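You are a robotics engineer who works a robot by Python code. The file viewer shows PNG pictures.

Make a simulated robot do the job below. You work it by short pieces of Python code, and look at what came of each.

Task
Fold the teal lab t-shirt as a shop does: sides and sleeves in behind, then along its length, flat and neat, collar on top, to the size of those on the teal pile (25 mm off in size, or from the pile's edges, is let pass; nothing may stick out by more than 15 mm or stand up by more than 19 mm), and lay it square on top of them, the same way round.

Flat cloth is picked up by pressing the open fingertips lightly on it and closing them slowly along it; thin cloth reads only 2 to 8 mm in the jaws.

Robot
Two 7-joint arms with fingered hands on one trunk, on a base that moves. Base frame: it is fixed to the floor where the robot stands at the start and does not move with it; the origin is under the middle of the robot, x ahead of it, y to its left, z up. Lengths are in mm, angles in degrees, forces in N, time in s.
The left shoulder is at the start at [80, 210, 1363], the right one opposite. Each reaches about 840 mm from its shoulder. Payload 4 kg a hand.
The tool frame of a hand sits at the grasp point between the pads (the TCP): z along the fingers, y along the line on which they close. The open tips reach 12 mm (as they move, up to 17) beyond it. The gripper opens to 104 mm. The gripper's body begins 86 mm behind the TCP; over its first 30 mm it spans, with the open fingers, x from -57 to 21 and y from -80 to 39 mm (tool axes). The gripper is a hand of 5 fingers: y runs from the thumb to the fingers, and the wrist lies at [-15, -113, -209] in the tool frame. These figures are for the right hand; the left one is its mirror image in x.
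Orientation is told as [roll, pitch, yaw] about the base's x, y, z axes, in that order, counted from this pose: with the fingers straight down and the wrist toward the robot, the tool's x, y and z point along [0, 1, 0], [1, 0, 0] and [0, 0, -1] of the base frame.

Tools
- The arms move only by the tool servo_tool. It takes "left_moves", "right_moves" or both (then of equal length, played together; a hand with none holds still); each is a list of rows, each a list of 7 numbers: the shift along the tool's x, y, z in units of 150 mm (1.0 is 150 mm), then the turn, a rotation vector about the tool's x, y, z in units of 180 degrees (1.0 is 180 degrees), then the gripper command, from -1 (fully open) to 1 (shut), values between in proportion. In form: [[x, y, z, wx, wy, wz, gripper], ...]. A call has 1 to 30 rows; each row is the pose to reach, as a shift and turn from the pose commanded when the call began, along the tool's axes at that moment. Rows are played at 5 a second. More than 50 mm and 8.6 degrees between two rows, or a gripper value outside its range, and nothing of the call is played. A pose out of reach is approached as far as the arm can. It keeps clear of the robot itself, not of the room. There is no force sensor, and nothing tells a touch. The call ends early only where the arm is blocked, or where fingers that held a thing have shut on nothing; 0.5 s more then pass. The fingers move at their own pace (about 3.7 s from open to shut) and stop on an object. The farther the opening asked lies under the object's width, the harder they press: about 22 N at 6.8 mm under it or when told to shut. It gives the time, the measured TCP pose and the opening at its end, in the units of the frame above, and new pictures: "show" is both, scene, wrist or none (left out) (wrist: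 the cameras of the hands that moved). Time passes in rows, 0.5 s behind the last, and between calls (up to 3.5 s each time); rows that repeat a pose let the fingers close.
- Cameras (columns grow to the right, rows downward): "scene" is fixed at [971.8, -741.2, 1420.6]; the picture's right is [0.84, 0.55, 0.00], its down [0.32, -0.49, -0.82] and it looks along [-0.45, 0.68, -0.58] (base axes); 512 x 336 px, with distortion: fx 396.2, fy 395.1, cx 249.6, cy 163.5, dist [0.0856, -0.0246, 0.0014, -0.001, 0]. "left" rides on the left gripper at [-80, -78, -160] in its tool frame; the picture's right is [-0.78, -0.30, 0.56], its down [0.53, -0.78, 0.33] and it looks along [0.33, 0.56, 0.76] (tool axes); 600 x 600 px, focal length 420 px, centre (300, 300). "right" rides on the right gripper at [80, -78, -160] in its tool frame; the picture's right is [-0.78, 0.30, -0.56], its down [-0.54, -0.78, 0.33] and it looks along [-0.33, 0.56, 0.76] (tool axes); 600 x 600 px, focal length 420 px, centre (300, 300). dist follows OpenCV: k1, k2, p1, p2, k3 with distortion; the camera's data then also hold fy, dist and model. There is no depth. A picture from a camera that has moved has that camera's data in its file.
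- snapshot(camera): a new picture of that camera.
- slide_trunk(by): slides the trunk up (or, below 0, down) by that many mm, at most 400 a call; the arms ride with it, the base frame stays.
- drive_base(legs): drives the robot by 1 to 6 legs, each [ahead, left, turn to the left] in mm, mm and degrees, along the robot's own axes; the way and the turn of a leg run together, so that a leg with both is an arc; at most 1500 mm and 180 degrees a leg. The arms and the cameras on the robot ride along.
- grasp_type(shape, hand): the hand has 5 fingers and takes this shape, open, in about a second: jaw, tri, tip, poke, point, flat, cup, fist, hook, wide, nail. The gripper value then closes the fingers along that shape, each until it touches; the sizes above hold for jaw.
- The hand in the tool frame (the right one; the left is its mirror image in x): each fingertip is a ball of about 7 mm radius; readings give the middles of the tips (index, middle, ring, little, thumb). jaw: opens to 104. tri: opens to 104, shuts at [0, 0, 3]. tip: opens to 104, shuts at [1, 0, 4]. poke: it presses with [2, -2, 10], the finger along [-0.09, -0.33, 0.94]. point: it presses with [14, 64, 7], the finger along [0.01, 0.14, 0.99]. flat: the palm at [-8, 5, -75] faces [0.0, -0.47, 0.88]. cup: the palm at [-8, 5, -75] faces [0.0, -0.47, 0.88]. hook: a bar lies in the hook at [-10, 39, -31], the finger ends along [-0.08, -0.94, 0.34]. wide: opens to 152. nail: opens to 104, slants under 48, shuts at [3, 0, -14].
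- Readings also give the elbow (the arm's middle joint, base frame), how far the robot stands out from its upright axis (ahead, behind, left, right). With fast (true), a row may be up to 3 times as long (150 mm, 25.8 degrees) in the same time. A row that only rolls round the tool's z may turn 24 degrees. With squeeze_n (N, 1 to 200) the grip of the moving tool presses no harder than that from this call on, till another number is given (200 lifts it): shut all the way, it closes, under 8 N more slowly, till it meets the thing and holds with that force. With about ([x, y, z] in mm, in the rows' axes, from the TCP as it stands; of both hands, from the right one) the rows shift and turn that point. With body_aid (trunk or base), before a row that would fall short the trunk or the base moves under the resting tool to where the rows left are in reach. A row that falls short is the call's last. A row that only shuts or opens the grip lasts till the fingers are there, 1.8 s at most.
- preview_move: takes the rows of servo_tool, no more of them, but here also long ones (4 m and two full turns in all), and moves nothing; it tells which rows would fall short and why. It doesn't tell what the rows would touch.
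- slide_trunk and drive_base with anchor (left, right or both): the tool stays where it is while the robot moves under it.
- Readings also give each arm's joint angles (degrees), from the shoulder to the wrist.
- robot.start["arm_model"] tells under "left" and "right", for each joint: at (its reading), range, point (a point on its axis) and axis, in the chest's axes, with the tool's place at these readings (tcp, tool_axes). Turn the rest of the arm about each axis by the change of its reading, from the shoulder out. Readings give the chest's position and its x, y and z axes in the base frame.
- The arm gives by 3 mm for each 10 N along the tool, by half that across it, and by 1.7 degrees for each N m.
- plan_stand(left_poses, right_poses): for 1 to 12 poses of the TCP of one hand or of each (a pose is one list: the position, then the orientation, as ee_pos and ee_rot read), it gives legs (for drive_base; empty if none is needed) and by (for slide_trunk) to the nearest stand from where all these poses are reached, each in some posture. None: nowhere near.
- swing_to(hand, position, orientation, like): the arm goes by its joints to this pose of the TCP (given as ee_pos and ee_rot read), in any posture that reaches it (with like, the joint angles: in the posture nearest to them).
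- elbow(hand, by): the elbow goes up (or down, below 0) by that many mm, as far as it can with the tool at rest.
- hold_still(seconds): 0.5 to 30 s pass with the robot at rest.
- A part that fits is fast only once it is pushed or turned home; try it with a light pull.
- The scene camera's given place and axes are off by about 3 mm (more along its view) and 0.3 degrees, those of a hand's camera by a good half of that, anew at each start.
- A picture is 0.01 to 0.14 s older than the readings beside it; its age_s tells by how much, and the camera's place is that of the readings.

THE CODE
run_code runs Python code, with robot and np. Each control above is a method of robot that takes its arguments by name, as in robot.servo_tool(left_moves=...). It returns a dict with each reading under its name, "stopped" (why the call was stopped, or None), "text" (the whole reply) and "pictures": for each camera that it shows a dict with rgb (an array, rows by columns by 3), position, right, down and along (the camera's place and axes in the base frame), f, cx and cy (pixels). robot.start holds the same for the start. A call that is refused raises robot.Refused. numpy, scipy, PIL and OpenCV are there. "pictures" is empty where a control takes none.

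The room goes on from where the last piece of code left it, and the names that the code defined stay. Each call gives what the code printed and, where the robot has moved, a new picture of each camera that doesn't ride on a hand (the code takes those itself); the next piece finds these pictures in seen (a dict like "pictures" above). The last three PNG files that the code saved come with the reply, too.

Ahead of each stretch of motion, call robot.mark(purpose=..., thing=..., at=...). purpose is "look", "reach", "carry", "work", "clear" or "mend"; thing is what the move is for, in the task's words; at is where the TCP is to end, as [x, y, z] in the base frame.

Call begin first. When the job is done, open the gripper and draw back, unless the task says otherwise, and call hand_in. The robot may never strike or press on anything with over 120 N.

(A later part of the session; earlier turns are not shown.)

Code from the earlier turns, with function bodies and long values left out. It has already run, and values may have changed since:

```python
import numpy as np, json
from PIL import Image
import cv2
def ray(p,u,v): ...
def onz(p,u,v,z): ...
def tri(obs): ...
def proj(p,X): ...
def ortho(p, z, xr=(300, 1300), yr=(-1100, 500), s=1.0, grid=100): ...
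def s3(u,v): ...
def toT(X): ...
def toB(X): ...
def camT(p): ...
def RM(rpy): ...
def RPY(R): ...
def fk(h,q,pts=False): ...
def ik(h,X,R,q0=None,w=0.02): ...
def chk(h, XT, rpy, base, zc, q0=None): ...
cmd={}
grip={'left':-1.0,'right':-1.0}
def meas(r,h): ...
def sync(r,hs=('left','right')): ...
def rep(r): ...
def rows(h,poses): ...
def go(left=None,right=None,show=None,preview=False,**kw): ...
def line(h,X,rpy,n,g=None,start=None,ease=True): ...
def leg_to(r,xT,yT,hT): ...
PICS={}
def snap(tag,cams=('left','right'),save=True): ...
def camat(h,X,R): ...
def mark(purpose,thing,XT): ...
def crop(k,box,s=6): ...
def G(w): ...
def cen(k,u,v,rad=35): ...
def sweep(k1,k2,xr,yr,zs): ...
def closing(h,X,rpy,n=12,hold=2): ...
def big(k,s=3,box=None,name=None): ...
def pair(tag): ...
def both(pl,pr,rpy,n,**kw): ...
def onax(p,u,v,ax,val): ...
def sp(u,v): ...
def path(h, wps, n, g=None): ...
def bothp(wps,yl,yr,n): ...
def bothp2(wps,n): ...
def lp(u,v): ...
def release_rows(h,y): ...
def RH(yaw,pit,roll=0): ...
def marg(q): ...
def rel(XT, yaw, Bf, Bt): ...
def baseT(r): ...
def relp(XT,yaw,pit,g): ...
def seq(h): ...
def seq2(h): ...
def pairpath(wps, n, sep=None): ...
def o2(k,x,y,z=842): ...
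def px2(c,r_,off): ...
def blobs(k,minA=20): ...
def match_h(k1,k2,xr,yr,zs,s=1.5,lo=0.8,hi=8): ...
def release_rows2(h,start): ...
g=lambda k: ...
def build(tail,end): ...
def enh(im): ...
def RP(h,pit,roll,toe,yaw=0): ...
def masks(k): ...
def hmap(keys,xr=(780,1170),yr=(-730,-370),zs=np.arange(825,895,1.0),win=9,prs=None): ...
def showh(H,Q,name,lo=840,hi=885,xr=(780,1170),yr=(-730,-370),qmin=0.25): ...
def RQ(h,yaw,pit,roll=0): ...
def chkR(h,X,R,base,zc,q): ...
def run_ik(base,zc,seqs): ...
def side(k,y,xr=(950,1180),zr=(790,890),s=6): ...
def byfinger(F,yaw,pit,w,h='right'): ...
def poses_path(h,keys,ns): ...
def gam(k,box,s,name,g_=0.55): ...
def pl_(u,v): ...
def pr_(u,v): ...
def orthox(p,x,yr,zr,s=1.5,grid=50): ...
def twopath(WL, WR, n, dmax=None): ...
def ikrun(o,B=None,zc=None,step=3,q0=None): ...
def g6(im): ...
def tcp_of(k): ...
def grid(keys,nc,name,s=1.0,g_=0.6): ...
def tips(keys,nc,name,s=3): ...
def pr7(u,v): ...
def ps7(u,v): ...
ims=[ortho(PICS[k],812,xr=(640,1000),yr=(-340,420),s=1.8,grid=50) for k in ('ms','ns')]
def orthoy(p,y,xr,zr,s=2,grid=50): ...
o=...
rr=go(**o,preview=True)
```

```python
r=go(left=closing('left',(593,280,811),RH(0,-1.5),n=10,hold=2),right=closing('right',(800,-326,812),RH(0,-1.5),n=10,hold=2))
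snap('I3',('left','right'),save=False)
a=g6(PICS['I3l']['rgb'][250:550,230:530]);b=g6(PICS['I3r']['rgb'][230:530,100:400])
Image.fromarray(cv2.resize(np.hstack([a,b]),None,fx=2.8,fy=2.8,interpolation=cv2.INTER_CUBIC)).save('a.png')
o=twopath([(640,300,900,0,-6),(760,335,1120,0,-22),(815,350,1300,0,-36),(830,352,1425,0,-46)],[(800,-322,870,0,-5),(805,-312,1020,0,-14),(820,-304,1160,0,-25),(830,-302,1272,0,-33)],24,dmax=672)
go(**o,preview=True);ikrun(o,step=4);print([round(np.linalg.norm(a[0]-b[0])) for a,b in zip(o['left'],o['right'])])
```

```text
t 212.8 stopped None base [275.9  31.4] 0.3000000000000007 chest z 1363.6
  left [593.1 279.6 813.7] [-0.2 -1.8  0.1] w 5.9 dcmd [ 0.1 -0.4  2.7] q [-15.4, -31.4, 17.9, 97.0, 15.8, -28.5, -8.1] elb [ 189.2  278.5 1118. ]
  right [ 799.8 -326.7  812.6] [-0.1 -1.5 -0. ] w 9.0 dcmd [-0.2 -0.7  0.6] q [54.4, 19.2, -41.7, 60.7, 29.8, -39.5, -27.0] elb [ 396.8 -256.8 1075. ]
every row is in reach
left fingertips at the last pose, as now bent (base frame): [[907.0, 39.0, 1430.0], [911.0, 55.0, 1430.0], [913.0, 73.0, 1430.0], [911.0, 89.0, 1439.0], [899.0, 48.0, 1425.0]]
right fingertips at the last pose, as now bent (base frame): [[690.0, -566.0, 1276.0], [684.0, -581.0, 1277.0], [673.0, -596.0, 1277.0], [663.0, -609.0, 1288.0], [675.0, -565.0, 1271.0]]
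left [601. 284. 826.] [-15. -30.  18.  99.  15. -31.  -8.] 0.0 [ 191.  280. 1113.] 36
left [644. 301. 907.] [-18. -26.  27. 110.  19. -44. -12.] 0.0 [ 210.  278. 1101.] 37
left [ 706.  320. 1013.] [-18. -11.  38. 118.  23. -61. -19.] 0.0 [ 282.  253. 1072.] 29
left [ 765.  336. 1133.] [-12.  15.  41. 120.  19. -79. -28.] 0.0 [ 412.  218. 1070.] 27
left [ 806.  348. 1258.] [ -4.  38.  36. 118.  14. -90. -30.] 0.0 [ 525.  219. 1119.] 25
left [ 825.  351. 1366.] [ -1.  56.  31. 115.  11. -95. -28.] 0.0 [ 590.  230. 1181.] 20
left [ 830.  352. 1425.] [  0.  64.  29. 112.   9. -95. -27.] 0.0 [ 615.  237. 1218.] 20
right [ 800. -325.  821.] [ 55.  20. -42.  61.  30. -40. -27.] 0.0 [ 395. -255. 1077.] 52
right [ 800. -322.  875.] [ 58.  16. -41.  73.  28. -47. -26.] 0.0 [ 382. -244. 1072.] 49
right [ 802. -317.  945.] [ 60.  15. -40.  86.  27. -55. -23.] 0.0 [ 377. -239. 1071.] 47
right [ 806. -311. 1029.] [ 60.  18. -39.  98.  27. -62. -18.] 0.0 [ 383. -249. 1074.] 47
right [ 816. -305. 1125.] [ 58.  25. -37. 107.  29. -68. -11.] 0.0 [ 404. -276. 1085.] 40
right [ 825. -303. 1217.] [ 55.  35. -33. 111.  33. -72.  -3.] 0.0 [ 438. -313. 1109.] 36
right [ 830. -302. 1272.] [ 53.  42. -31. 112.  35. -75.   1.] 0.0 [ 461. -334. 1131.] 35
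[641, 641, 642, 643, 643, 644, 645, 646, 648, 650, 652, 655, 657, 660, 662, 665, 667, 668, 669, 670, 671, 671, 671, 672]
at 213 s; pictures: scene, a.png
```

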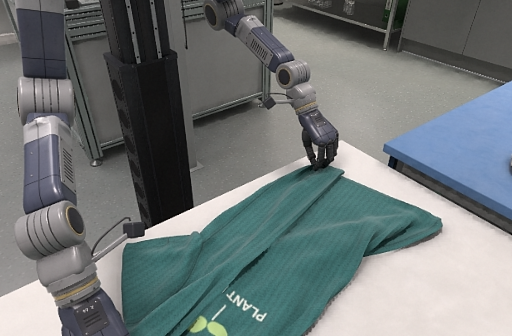

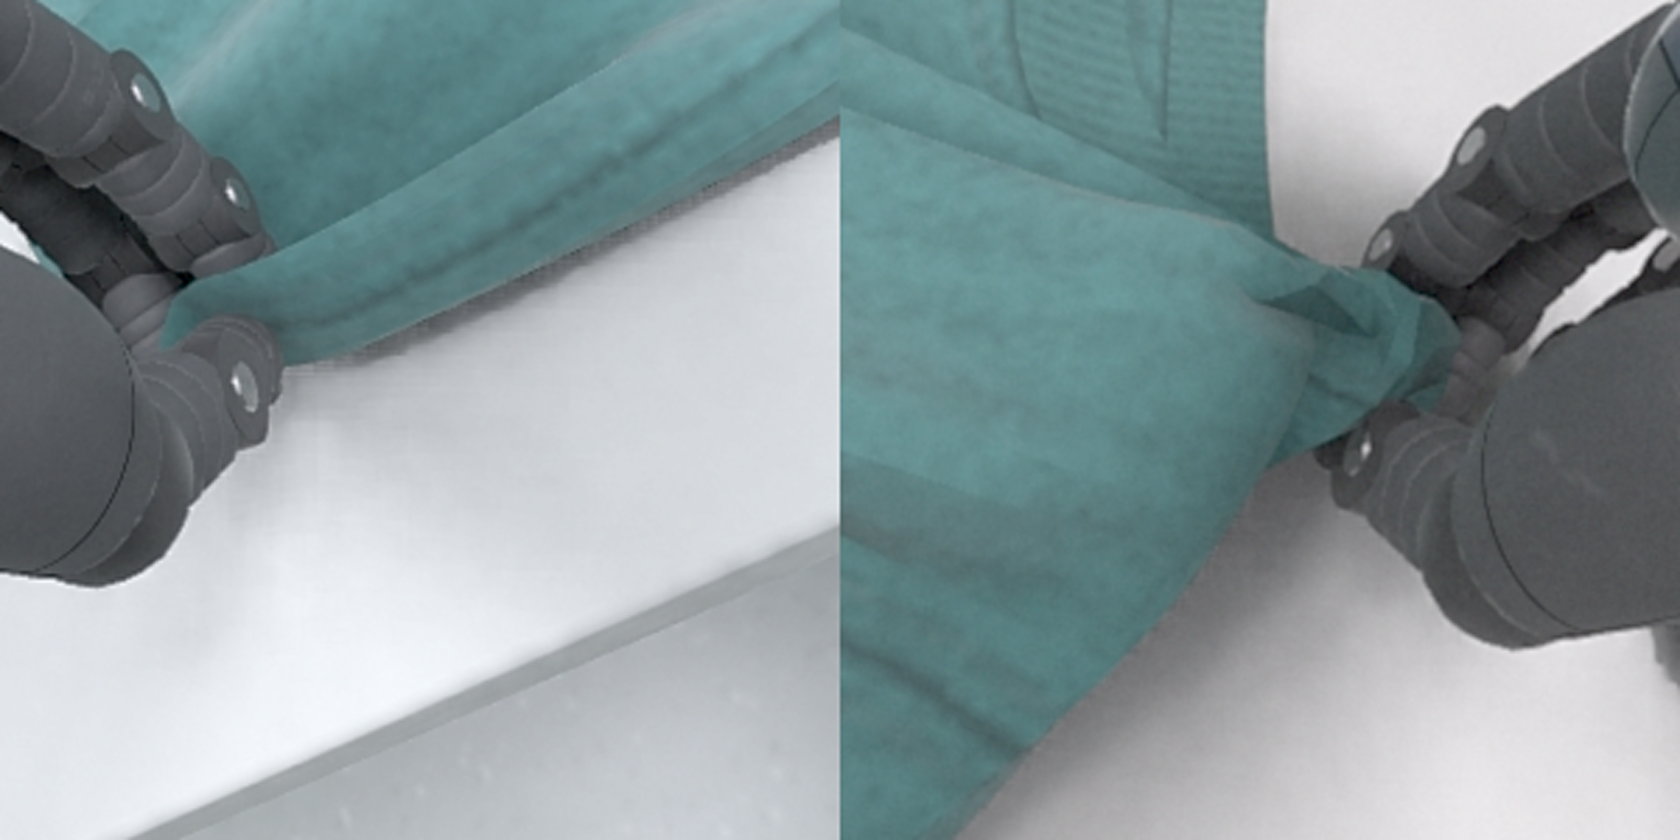

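```python
o=twopath([(640,300,900,0,-6),(745,333,1120,0,-22),(785,346,1300,0,-37),(792,348,1425,0,-48)],[(800,-322,870,0,-5),(798,-311,1020,0,-14),(794,-302,1160,0,-26),(792,-300,1275,0,-35)],22,dmax=665)
rr=go(**o,preview=True)
if 'every row' in rr['text']:
    mark('mend','teal t-shirt: hang it to even the layers',(792,348,1425))
    r=go(**o)
    snap('I4',('left','right','scene'),save=False);pair('I4');big('I4s',2)
    Image.fromarray(orthox(PICS['I4s'],800,(-400,420),(780,1380),1.6)).save('a.png')
```

```text
every row is in reach
left fingertips at the last pose, as now bent (base frame): [[870.0, 48.0, 1431.0], [874.0, 65.0, 1430.0], [876.0, 82.0, 1430.0], [874.0, 99.0, 1439.0], [862.0, 57.0, 1424.0]]
right fingertips at the last pose, as now bent (base frame): [[655.0, -551.0, 1279.0], [649.0, -566.0, 1280.0], [638.0, -581.0, 1280.0], [628.0, -593.0, 1291.0], [640.0, -550.0, 1274.0]]
t 217.7 stopped None base [275.9  31.4] 0.3000000000000007 chest z 1363.2
  left [ 791.3  347.5 1425.3] [ -0.1 -48.   -0.1] w 5.5 dcmd [-0.7 -0.4  0.3] q [-0.3, 65.0, 33.1, 120.5, 11.2, -103.2, -28.9] elb [ 621.4  228.3 1222. ]
  right [ 791.5 -300.3 1274.8] [  0.  -35.   -0.1] w 4.9 dcmd [-0.5 -0.4 -0.2] q [57.8, 37.2, -29.9, 122.1, 36.6, -78.0, 0.3] elb [ 439.5 -327.4 1114. ]
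at 218 s; pictures: scene, I4_pair.png, I4s_big.png, a.png
```

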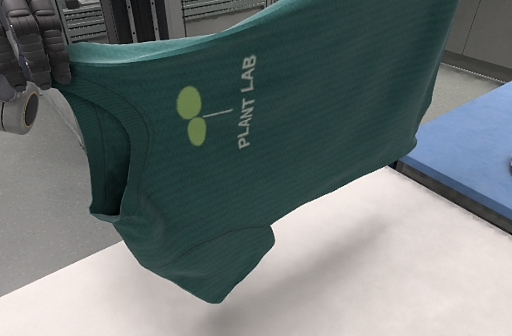

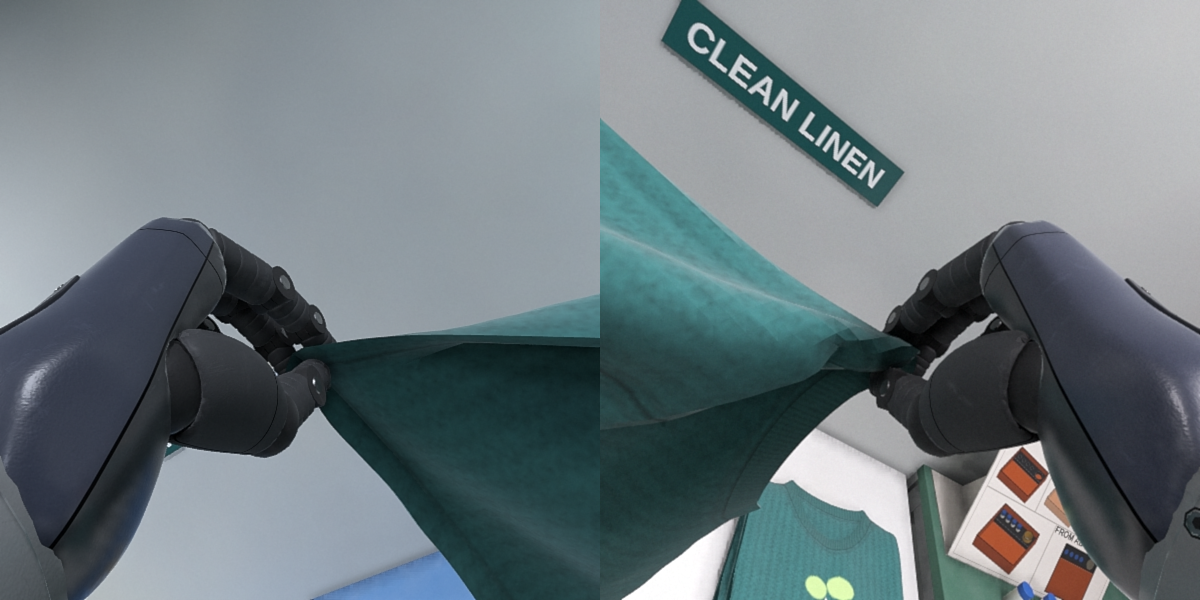

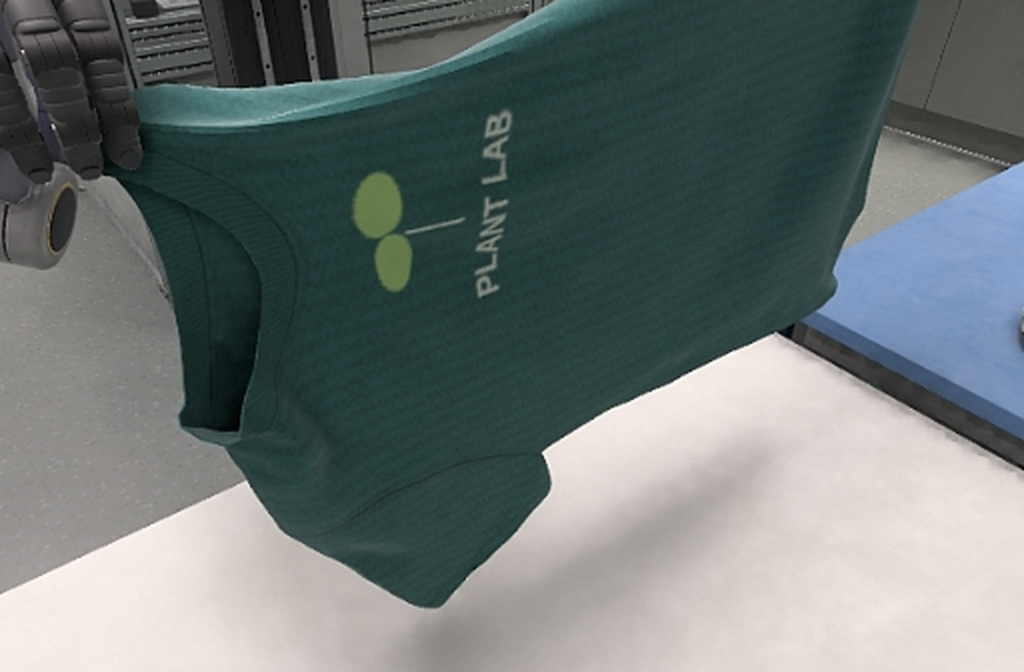

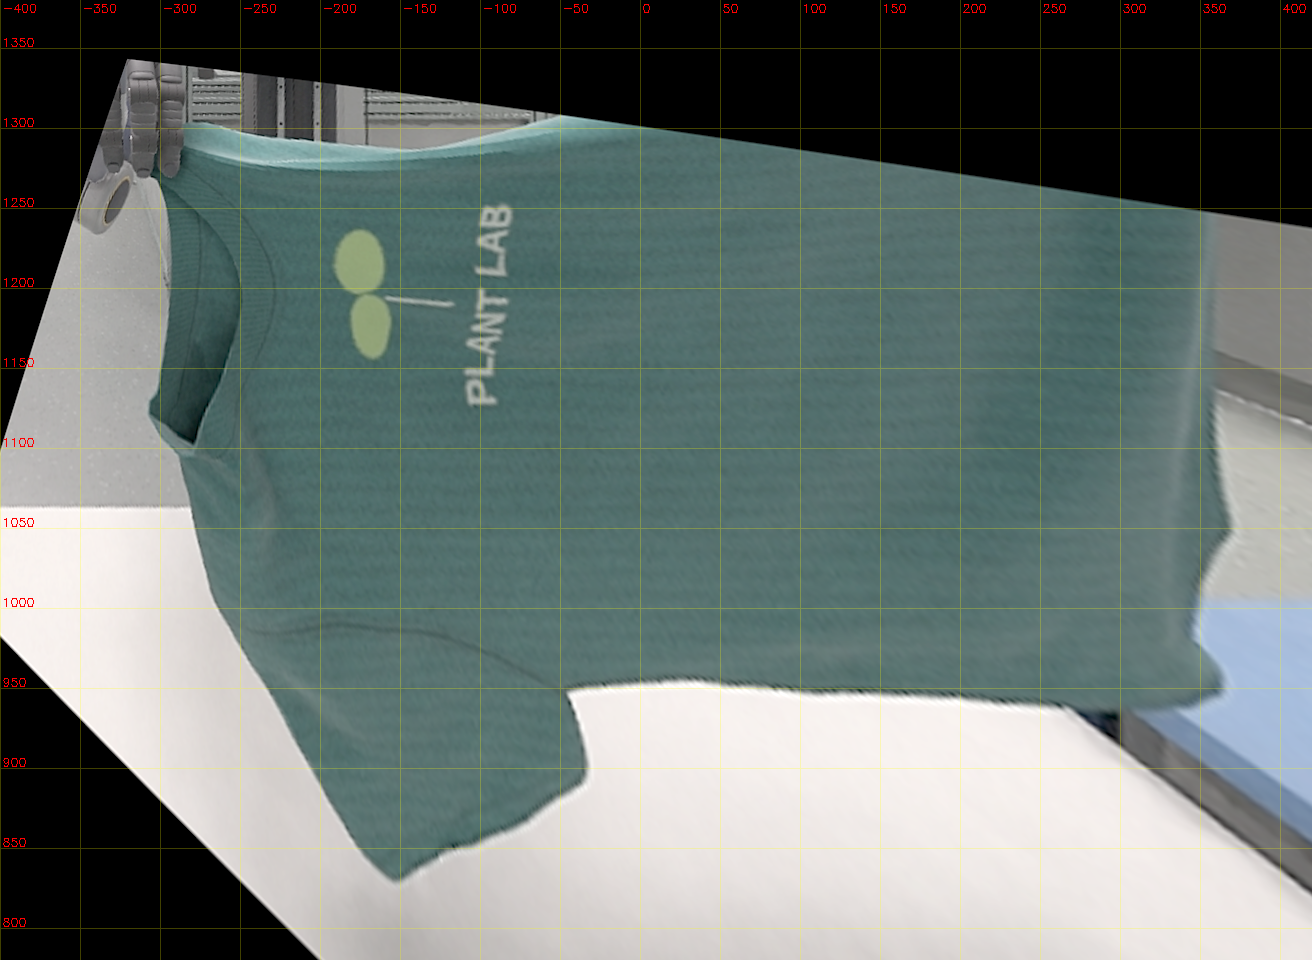

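```python
o=twopath([(792,355,1427,0,-48)],[(792,-308,1274,0,-35)],4)
r=go(**o)
snap('I5',('left','right','scene'),save=False);pair('I5')
Image.fromarray(orthox(PICS['I5s'],800,(-400,420),(780,1380),1.6)).save('a.png')
```

```text
t 221.5 stopped None base [275.9  31.4] 0.3000000000000007 chest z 1363.1
  left [ 790.8  356.1 1427.2] [ -0.2 -48.   -0.1] w 5.5 dcmd [-1.2  1.1  0.2] q [0.3, 66.3, 34.6, 119.5, 11.5, -103.9, -30.4] elb [ 624.8  230.6 1228. ]
  right [ 792.1 -307.9 1274. ] [ -0.1 -35.   -0.1] w 5.0 dcmd [ 0.1  0.1 -0. ] q [58.5, 37.3, -29.3, 121.2, 37.9, -77.6, -1.1] elb [ 438.  -329.1 1114. ]
at 222 s; pictures: scene, I5_pair.png, a.png
```

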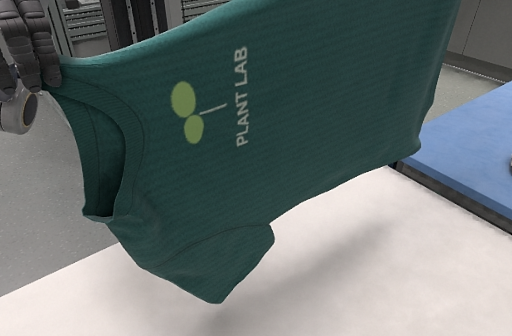

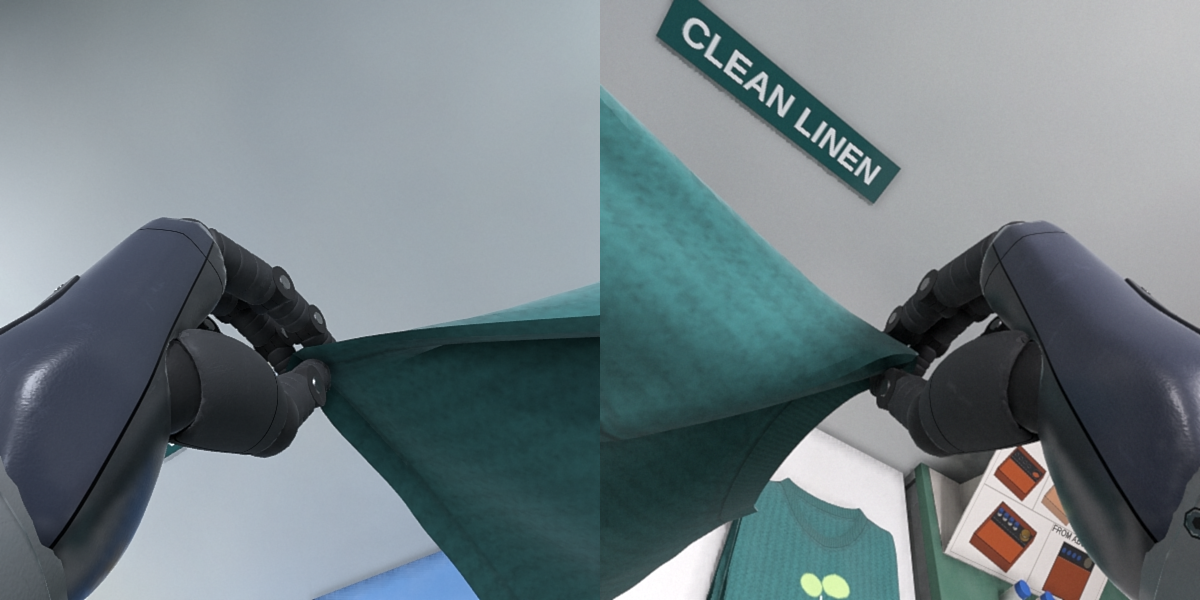

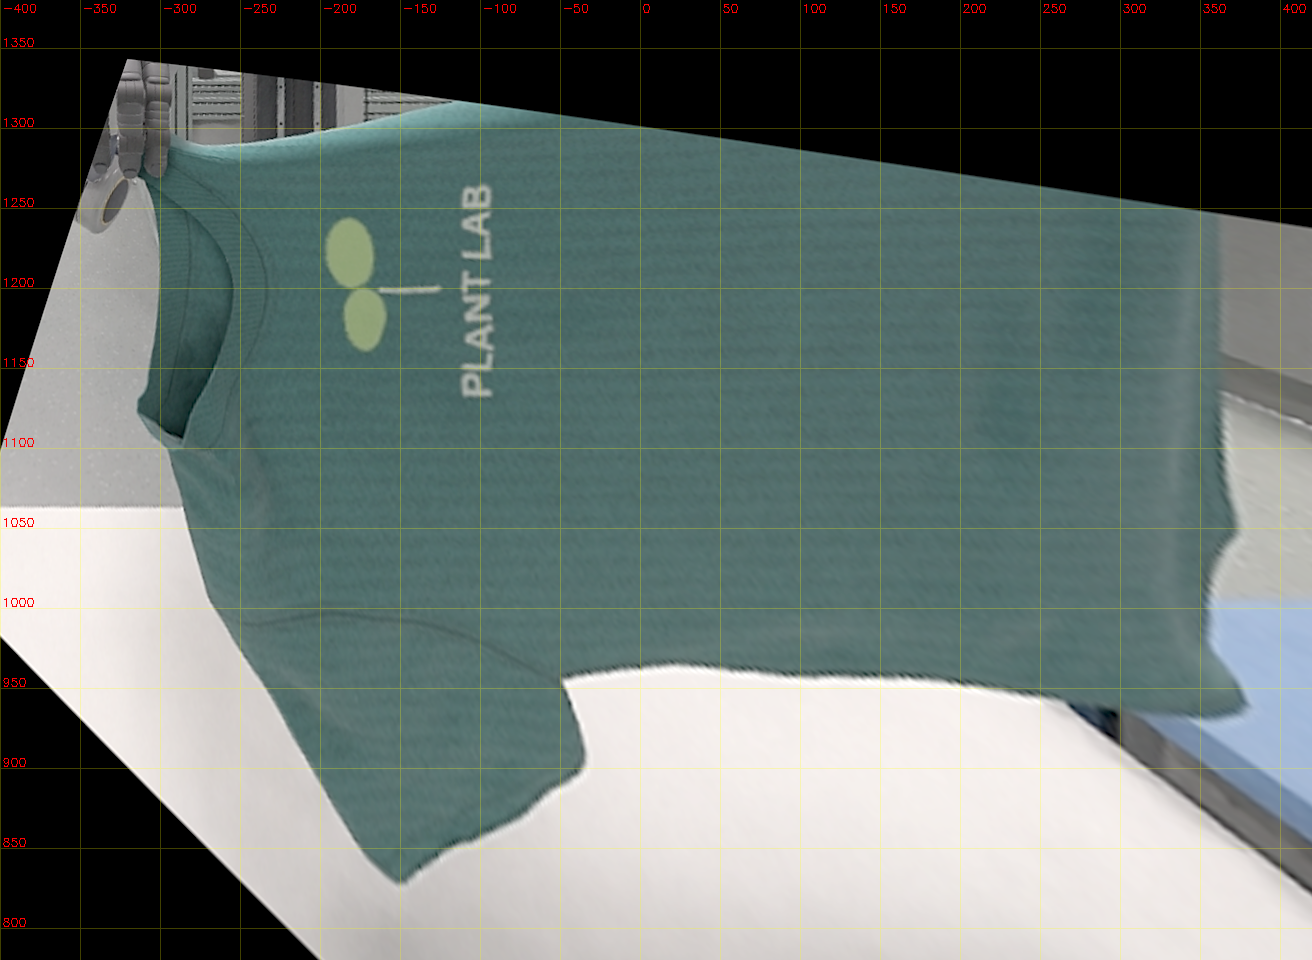

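```python
WL=[(960,348,1433,0,-50),(1125,340,1421,0,-50),(1098,340,1368,0,-47),(905,340,1175,0,-36),(725,340,1003,0,-27),(668,340,935,0,-22),(598,340,848,0,-14)]
WR=[(960,-316,1280,0,-38),(1125,-323,1268,0,-40),(1098,-323,1215,0,-38),(905,-323,1022,0,-30),(725,-323,852,0,-24),(698,-323,833,0,-23),(692,-323,829,0,-22)]
o=twopath(WL,WR,30,dmax=680)
rr=go(**o,preview=True)
print([round(np.linalg.norm(a[0]-b[0])) for a,b in zip(o['left'][1:],o['left'][:-1])])
print([a[0].round().tolist() for a in o['right']])
```

```text
every row is in reach
left fingertips at the last pose, as now bent (base frame): [[686.0, 104.0, 847.0], [691.0, 123.0, 847.0], [692.0, 140.0, 849.0], [697.0, 155.0, 861.0], [678.0, 116.0, 849.0]]
right fingertips at the last pose, as now bent (base frame): [[554.0, -540.0, 830.0], [548.0, -555.0, 830.0], [535.0, -568.0, 832.0], [528.0, -581.0, 844.0], [538.0, -537.0, 827.0]]
[25, 28, 31, 33, 36, 46, 51, 43, 19, 42, 46, 44, 45, 46, 46, 46, 45, 44, 44, 42, 41, 39, 37, 36, 33, 31, 28, 25, 22]
[[814.0, -309.0, 1276.0], [839.0, -310.0, 1277.0], [867.0, -311.0, 1279.0], [898.0, -313.0, 1280.0], [931.0, -314.0, 1280.0], [967.0, -316.0, 1280.0], [1013.0, -318.0, 1279.0], [1064.0, -320.0, 1277.0], [1107.0, -322.0, 1274.0], [1125.0, -323.0, 1268.0], [1107.0, -323.0, 1230.0], [1082.0, -323.0, 1192.0], [1053.0, -323.0, 1159.0], [1021.0, -323.0, 1127.0], [987.0, -323.0, 1096.0], [952.0, -323.0, 1065.0], [918.0, -323.0, 1034.0], [885.0, -323.0, 1002.0], [849.0, -322.0, 967.0], [813.0, -321.0, 933.0], [780.0, -321.0, 901.0], [752.0, -321.0, 875.0], [730.0, -322.0, 856.0], [715.0, -323.0, 845.0], [703.0, -323.0, 836.0], [697.0, -323.0, 833.0], [695.0, -323.0, 831.0], [693.0, -323.0, 830.0], [692.0, -323.0, 829.0], [692.0, -323.0, 829.0]]
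at 223 s; pictures: scene
```

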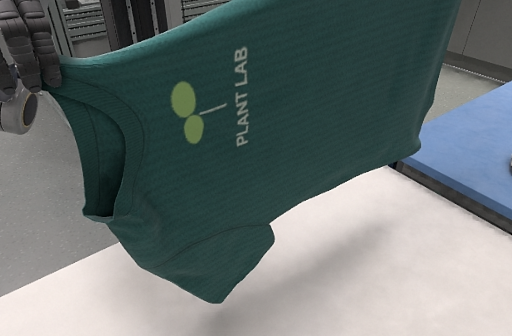

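```python
mark('mend','teal t-shirt: lay it with the far side flat',(692,-323,829))
r=go(**twopath(WL[:2],WR[:2],11,dmax=680))
r=go(**twopath(WL[2:],WR[2:],22,dmax=680))
snap('I6',('left','right','scene'),save=False);pair('I6');big('I6s',2)
a=ortho(PICS['I6s'],808,xr=(480,1150),yr=(-380,440),s=1.4,grid=50);Image.fromarray(g6(a)).save('b.png')
```

```text
t 226.0 stopped None base [275.9  31.4] 0.3000000000000007 chest z 1363.4
  left [1123.7  340.  1421.4] [  0.2 -50.   -0.1] w 5.5 dcmd [-1.3  0.2  0.4] q [3.0, 83.7, 27.6, 39.7, 7.1, -38.2, -33.5] elb [ 653.2  246.2 1313. ]
  right [1125.  -323.2 1268.9] [ -0.  -39.8   0.1] w 5.0 dcmd [-0.  -0.4  0.9] q [24.4, 74.7, -28.7, 33.7, 45.7, -28.7, -17.1] elb [ 613.9 -306.5 1268. ]
Traceback (most recent call last):
  File "code122", line 4, in <module>
    r=go(**twopath(WL[2:],WR[2:],22,dmax=680))
  File "code6", line 25, in go
    r=robot.servo_tool(**a,**kw)
Refused: row 12 steps farther than a row can; nothing moved
at 226 s; pictures: scene
```

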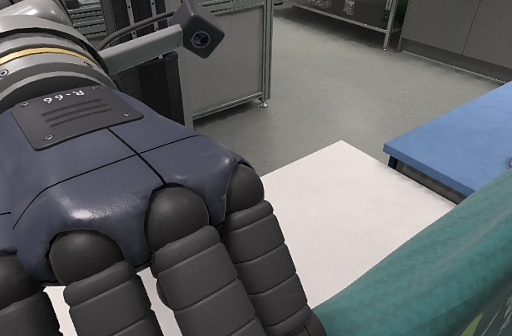

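```python
r=go(**twopath(WL[2:],WR[2:],25,dmax=680))
snap('I6',('left','right','scene'),save=False);pair('I6');big('I6s',2)
a=ortho(PICS['I6s'],808,xr=(480,1150),yr=(-380,440),s=1.4,grid=50);Image.fromarray(g6(a)).save('b.png')
```

```text
t 235.4 stopped None base [275.9  31.4] 0.3000000000000007 chest z 1363.6
  left [597.9 341.2 847.8] [ -0.1 -14.2   0. ] w 5.5 dcmd [-0.1  1.2 -0.2] q [-19.9, -38.5, 29.7, 96.8, 59.9, -16.9, -47.0] elb [ 165.2  297.5 1140. ]
  right [ 691.5 -322.4  829.5] [  0.  -22.3   0.2] w 5.0 dcmd [-0.5  0.6  0.5] q [77.8, -10.9, -23.5, 78.3, 62.9, -48.0, -92.4] elb [ 334.5 -109.2 1073. ]
at 236 s; pictures: scene, I6_pair.png, I6s_big.png, b.png
```

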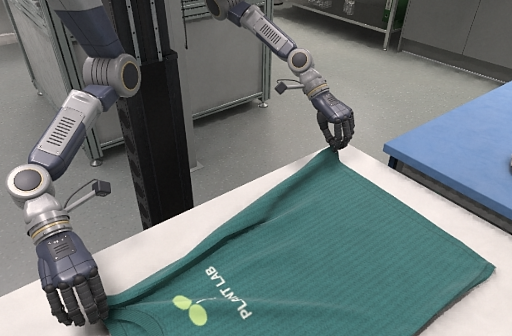

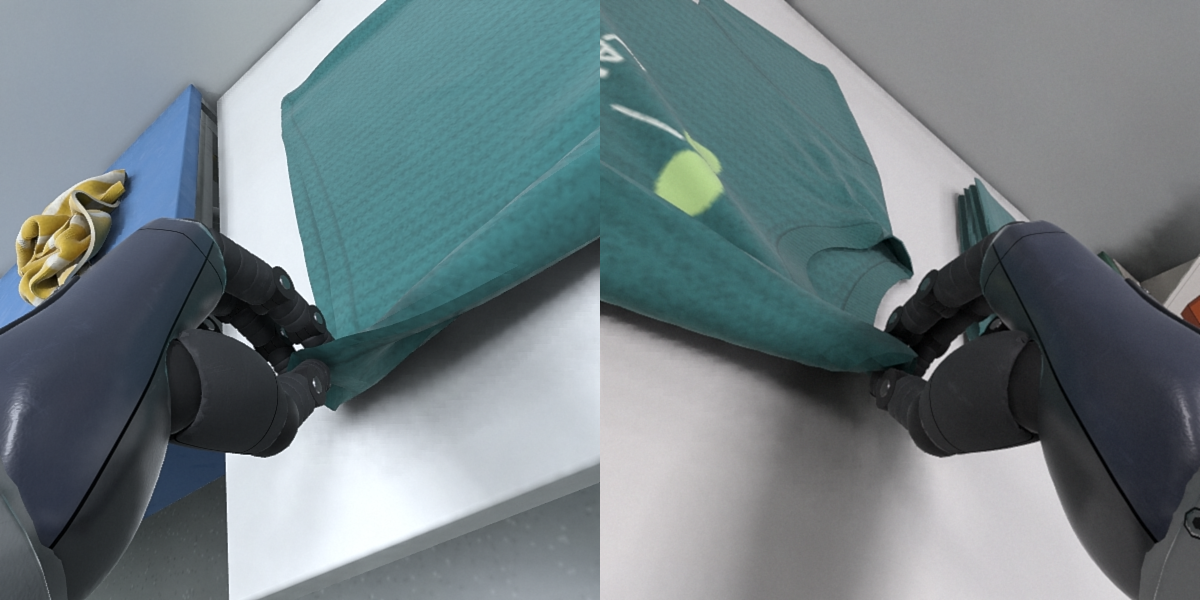

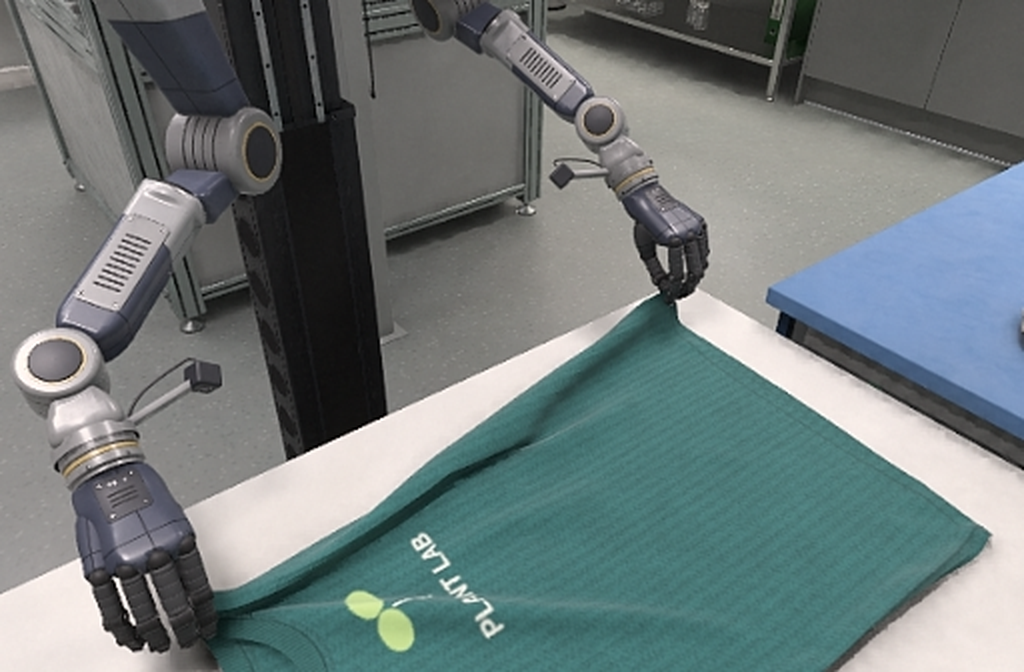

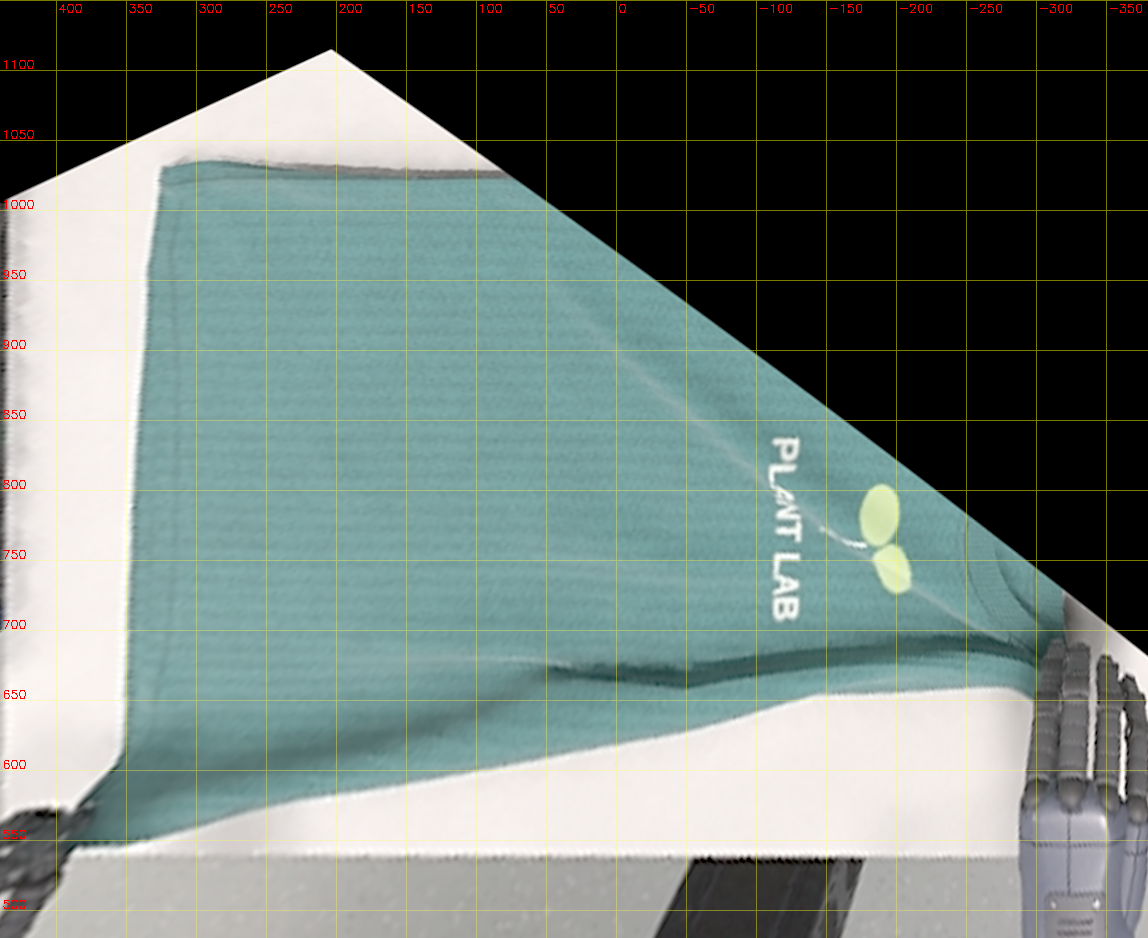

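```python
o={}
for h,keys,ns,w1,w2 in (('left',[((582,340,832),RM(RH(0,-12)),G(14)),((580,340,838),RM(RH(0,-12)),G(30)),((580,340,852),RM(RH(0,-10)),G(42))],[3,3,2],(700,328,925),(915,310,890)),
                  ('right',[((690,-323,830),RM(RH(0,-22)),G(14)),((688,-323,836),RM(RH(0,-22)),G(30)),((686,-324,852),RM(RH(0,-20)),G(42))],[3,3,2],(770,-310,925),(915,-285,890))):
    p=poses_path(h,keys,ns)
    sv=(cmd[h],grip[h]);cmd[h]=(p[-1][0],p[-1][1]);grip[h]=p[-1][2]
    p+=path(h,[(w1,RH(0,-8)),(w2,RH(0,-2))],12,G(56));cmd[h],grip[h]=sv;o[h]=p
rr=go(**o,preview=True)
if 'every row' in rr['text']:
    mark('reach','teal t-shirt: far fold line',(918,-280,812))
    r=go(**o)
    snap('I7',('left','right','scene'),save=False);pair('I7')
    a=ortho(PICS['I7l'],806,xr=(760,1120),yr=(140,400),s=3,grid=20);b=ortho(PICS['I7r'],808,xr=(760,1120),yr=(-370,-110),s=3,grid=20)
    Image.fromarray(g6(np.hstack([a,b]))).save('c.png')
```

```text
every row is in reach
left fingertips at the last pose, as now bent (base frame): [[973.0, -33.0, 887.0], [978.0, -14.0, 888.0], [980.0, 3.0, 890.0], [986.0, 17.0, 903.0], [965.0, -21.0, 891.0]]
right fingertips at the last pose, as now bent (base frame): [[776.0, -580.0, 886.0], [770.0, -595.0, 887.0], [758.0, -609.0, 891.0], [755.0, -624.0, 903.0], [760.0, -578.0, 890.0]]
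t 240.3 stopped None base [275.9  31.4] 0.3000000000000007 chest z 1363.2
  left [914.8 310.4 890.3] [ 0.2 -2.1 -0.3] w 55.2 dcmd [-0.2  0.4  0.3] q [-4.0, 34.1, 29.4, 53.9, 0.5, -48.3, -27.0] elb [ 509.6  219.5 1105. ]
  right [ 914.8 -285.2  890.9] [ 0.1 -2.2 -0. ] w 54.9 dcmd [-0.2 -0.2  0.9] q [35.7, 37.8, -42.1, 52.0, 27.7, -43.5, -4.8] elb [ 491.3 -291.5 1117. ]
at 240 s; pictures: scene, I7_pair.png, c.png
```

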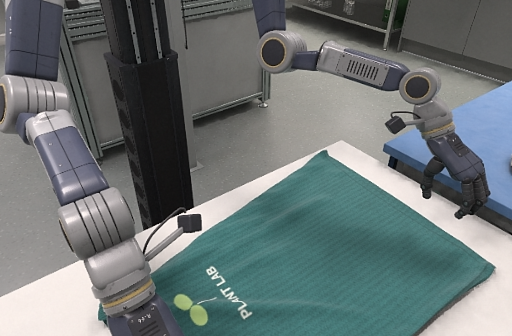

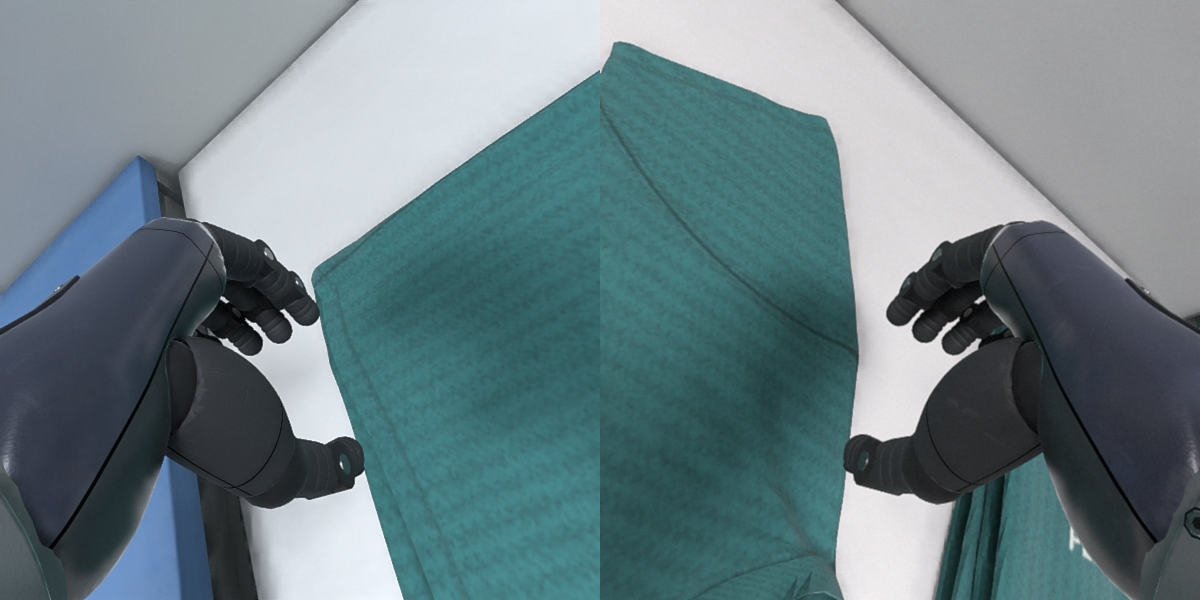

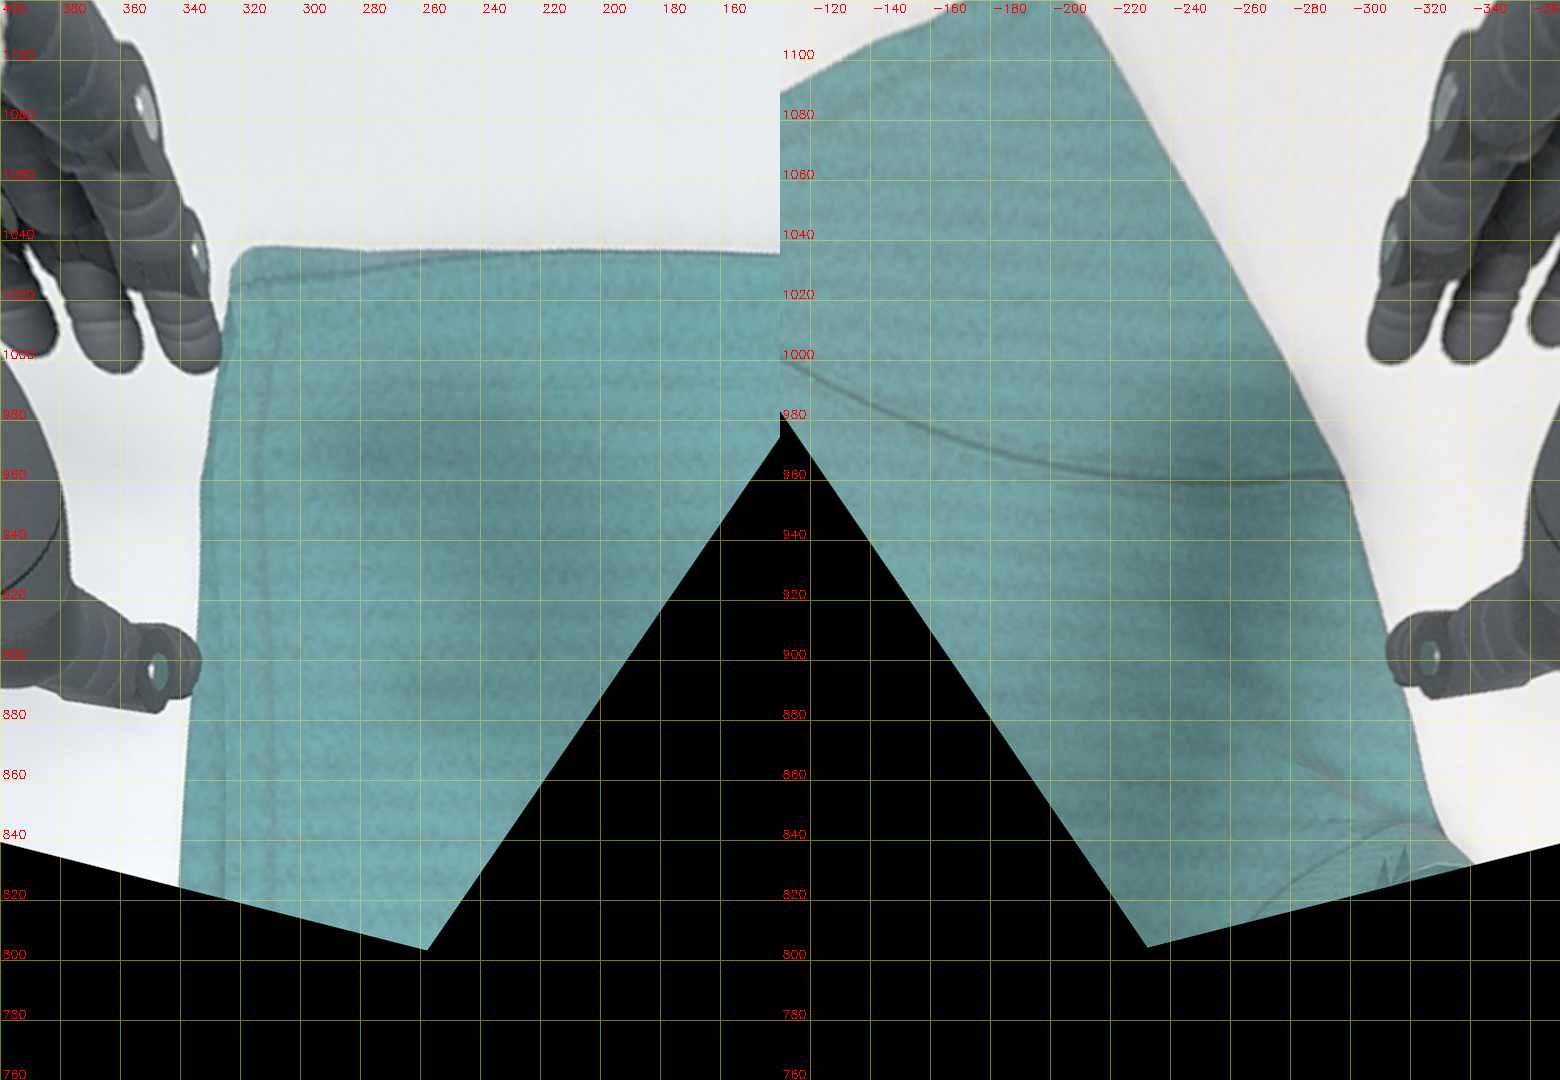

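```python
o=dict(left=path('left',[((920,304,845),RH(0,-1.5)),((921,303,810.5),RH(0,-1.5))],7,G(55)),
       right=path('right',[((892,-287,845),RH(0,-1.5)),((888,-287,810.5),RH(0,-1.5))],7,G(55)))
rr=go(**o,preview=True)
if 'every row' in rr['text']:
    r=go(**o)
    snap('I8',('left','right'),save=False);pair('I8')
    a=ortho(PICS['I8l'],806,xr=(800,1080),yr=(180,380),s=3.5,grid=20);b=ortho(PICS['I8r'],806,xr=(780,1060),yr=(-370,-170),s=3.5,grid=20)
    Image.fromarray(g6(np.hstack([a,b]))).save('c.png')
```

```text
every row is in reach
left fingertips at the last pose, as now bent (base frame): [[999.0, -47.0, 808.0], [1006.0, -32.0, 808.0], [1011.0, -16.0, 812.0], [1018.0, -2.0, 824.0], [935.0, -18.0, 807.0]]
right fingertips at the last pose, as now bent (base frame): [[770.0, -579.0, 808.0], [765.0, -595.0, 808.0], [760.0, -612.0, 812.0], [756.0, -625.0, 824.0], [703.0, -561.0, 807.0]]
t 242.2 stopped None base [275.9  31.4] 0.3000000000000007 chest z 1363.4
  left [921.9 303.5 814.8] [-0.2 -1.8 -0.1] w 55.6 dcmd [0.9 0.5 4.3] q [0.6, 38.4, 28.6, 31.7, 1.6, -31.6, -30.5] elb [ 529.5  232.1 1118. ]
  right [ 888.3 -288.3  814.3] [ 0.1 -1.5 -0. ] w 55.7 dcmd [ 0.3 -1.3  3.8] q [34.3, 34.4, -41.8, 41.0, 31.2, -31.6, -11.3] elb [ 480.9 -280.4 1108. ]
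at 242 s; pictures: scene, I8_pair.png, c.png
```

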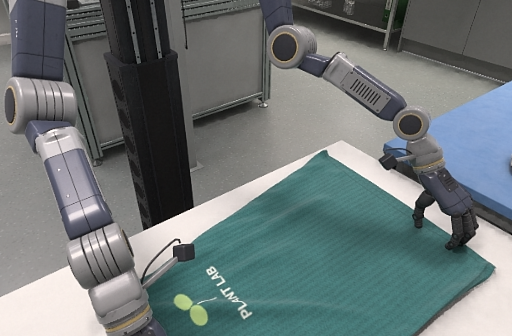

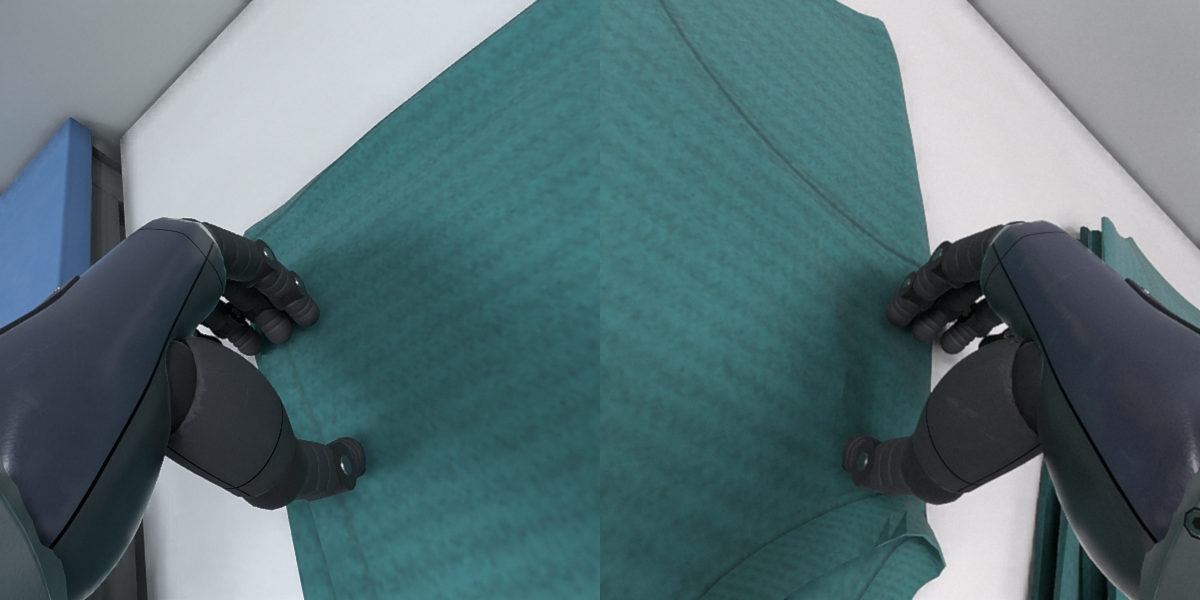

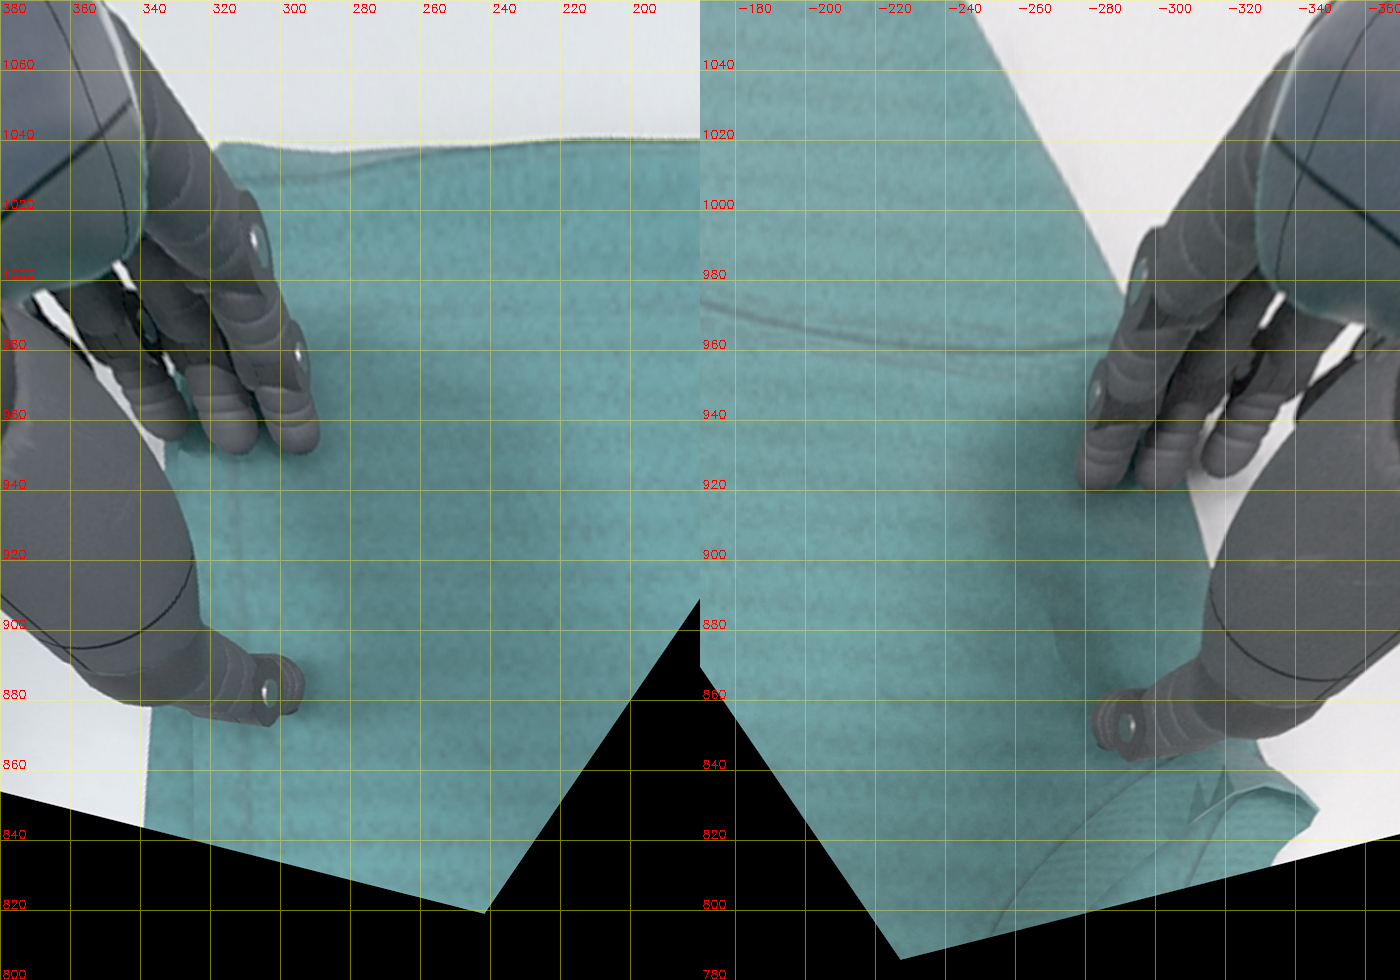

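```python
r=go(left=closing('left',(921,303,810.5),RH(0,-1.5),n=14,hold=3),right=closing('right',(888,-287,810.5),RH(0,-1.5),n=14,hold=3))
snap('I9',('left','right','scene'),save=False);pair('I9');tips(['I9l','I9r','er','H4l'],4,'a.png')
```

```text
t 248.8 stopped None base [275.9  31.3] 0.3000000000000007 chest z 1363.2
  left [921.7 303.2 813.4] [-0.1 -1.9 -0.1] w 7.8 dcmd [0.7 0.2 2.9] q [0.5, 38.1, 28.6, 31.9, 1.8, -31.4, -30.7] elb [ 528.6  231.8 1116. ]
  right [ 887.8 -287.8  812.8] [ 0.1 -1.6 -0. ] w 9.4 dcmd [-0.2 -0.8  2.3] q [34.4, 34.1, -41.8, 41.3, 31.1, -31.4, -11.4] elb [ 479.6 -279.8 1107. ]
at 249 s; pictures: scene, I9_pair.png, a.png
```

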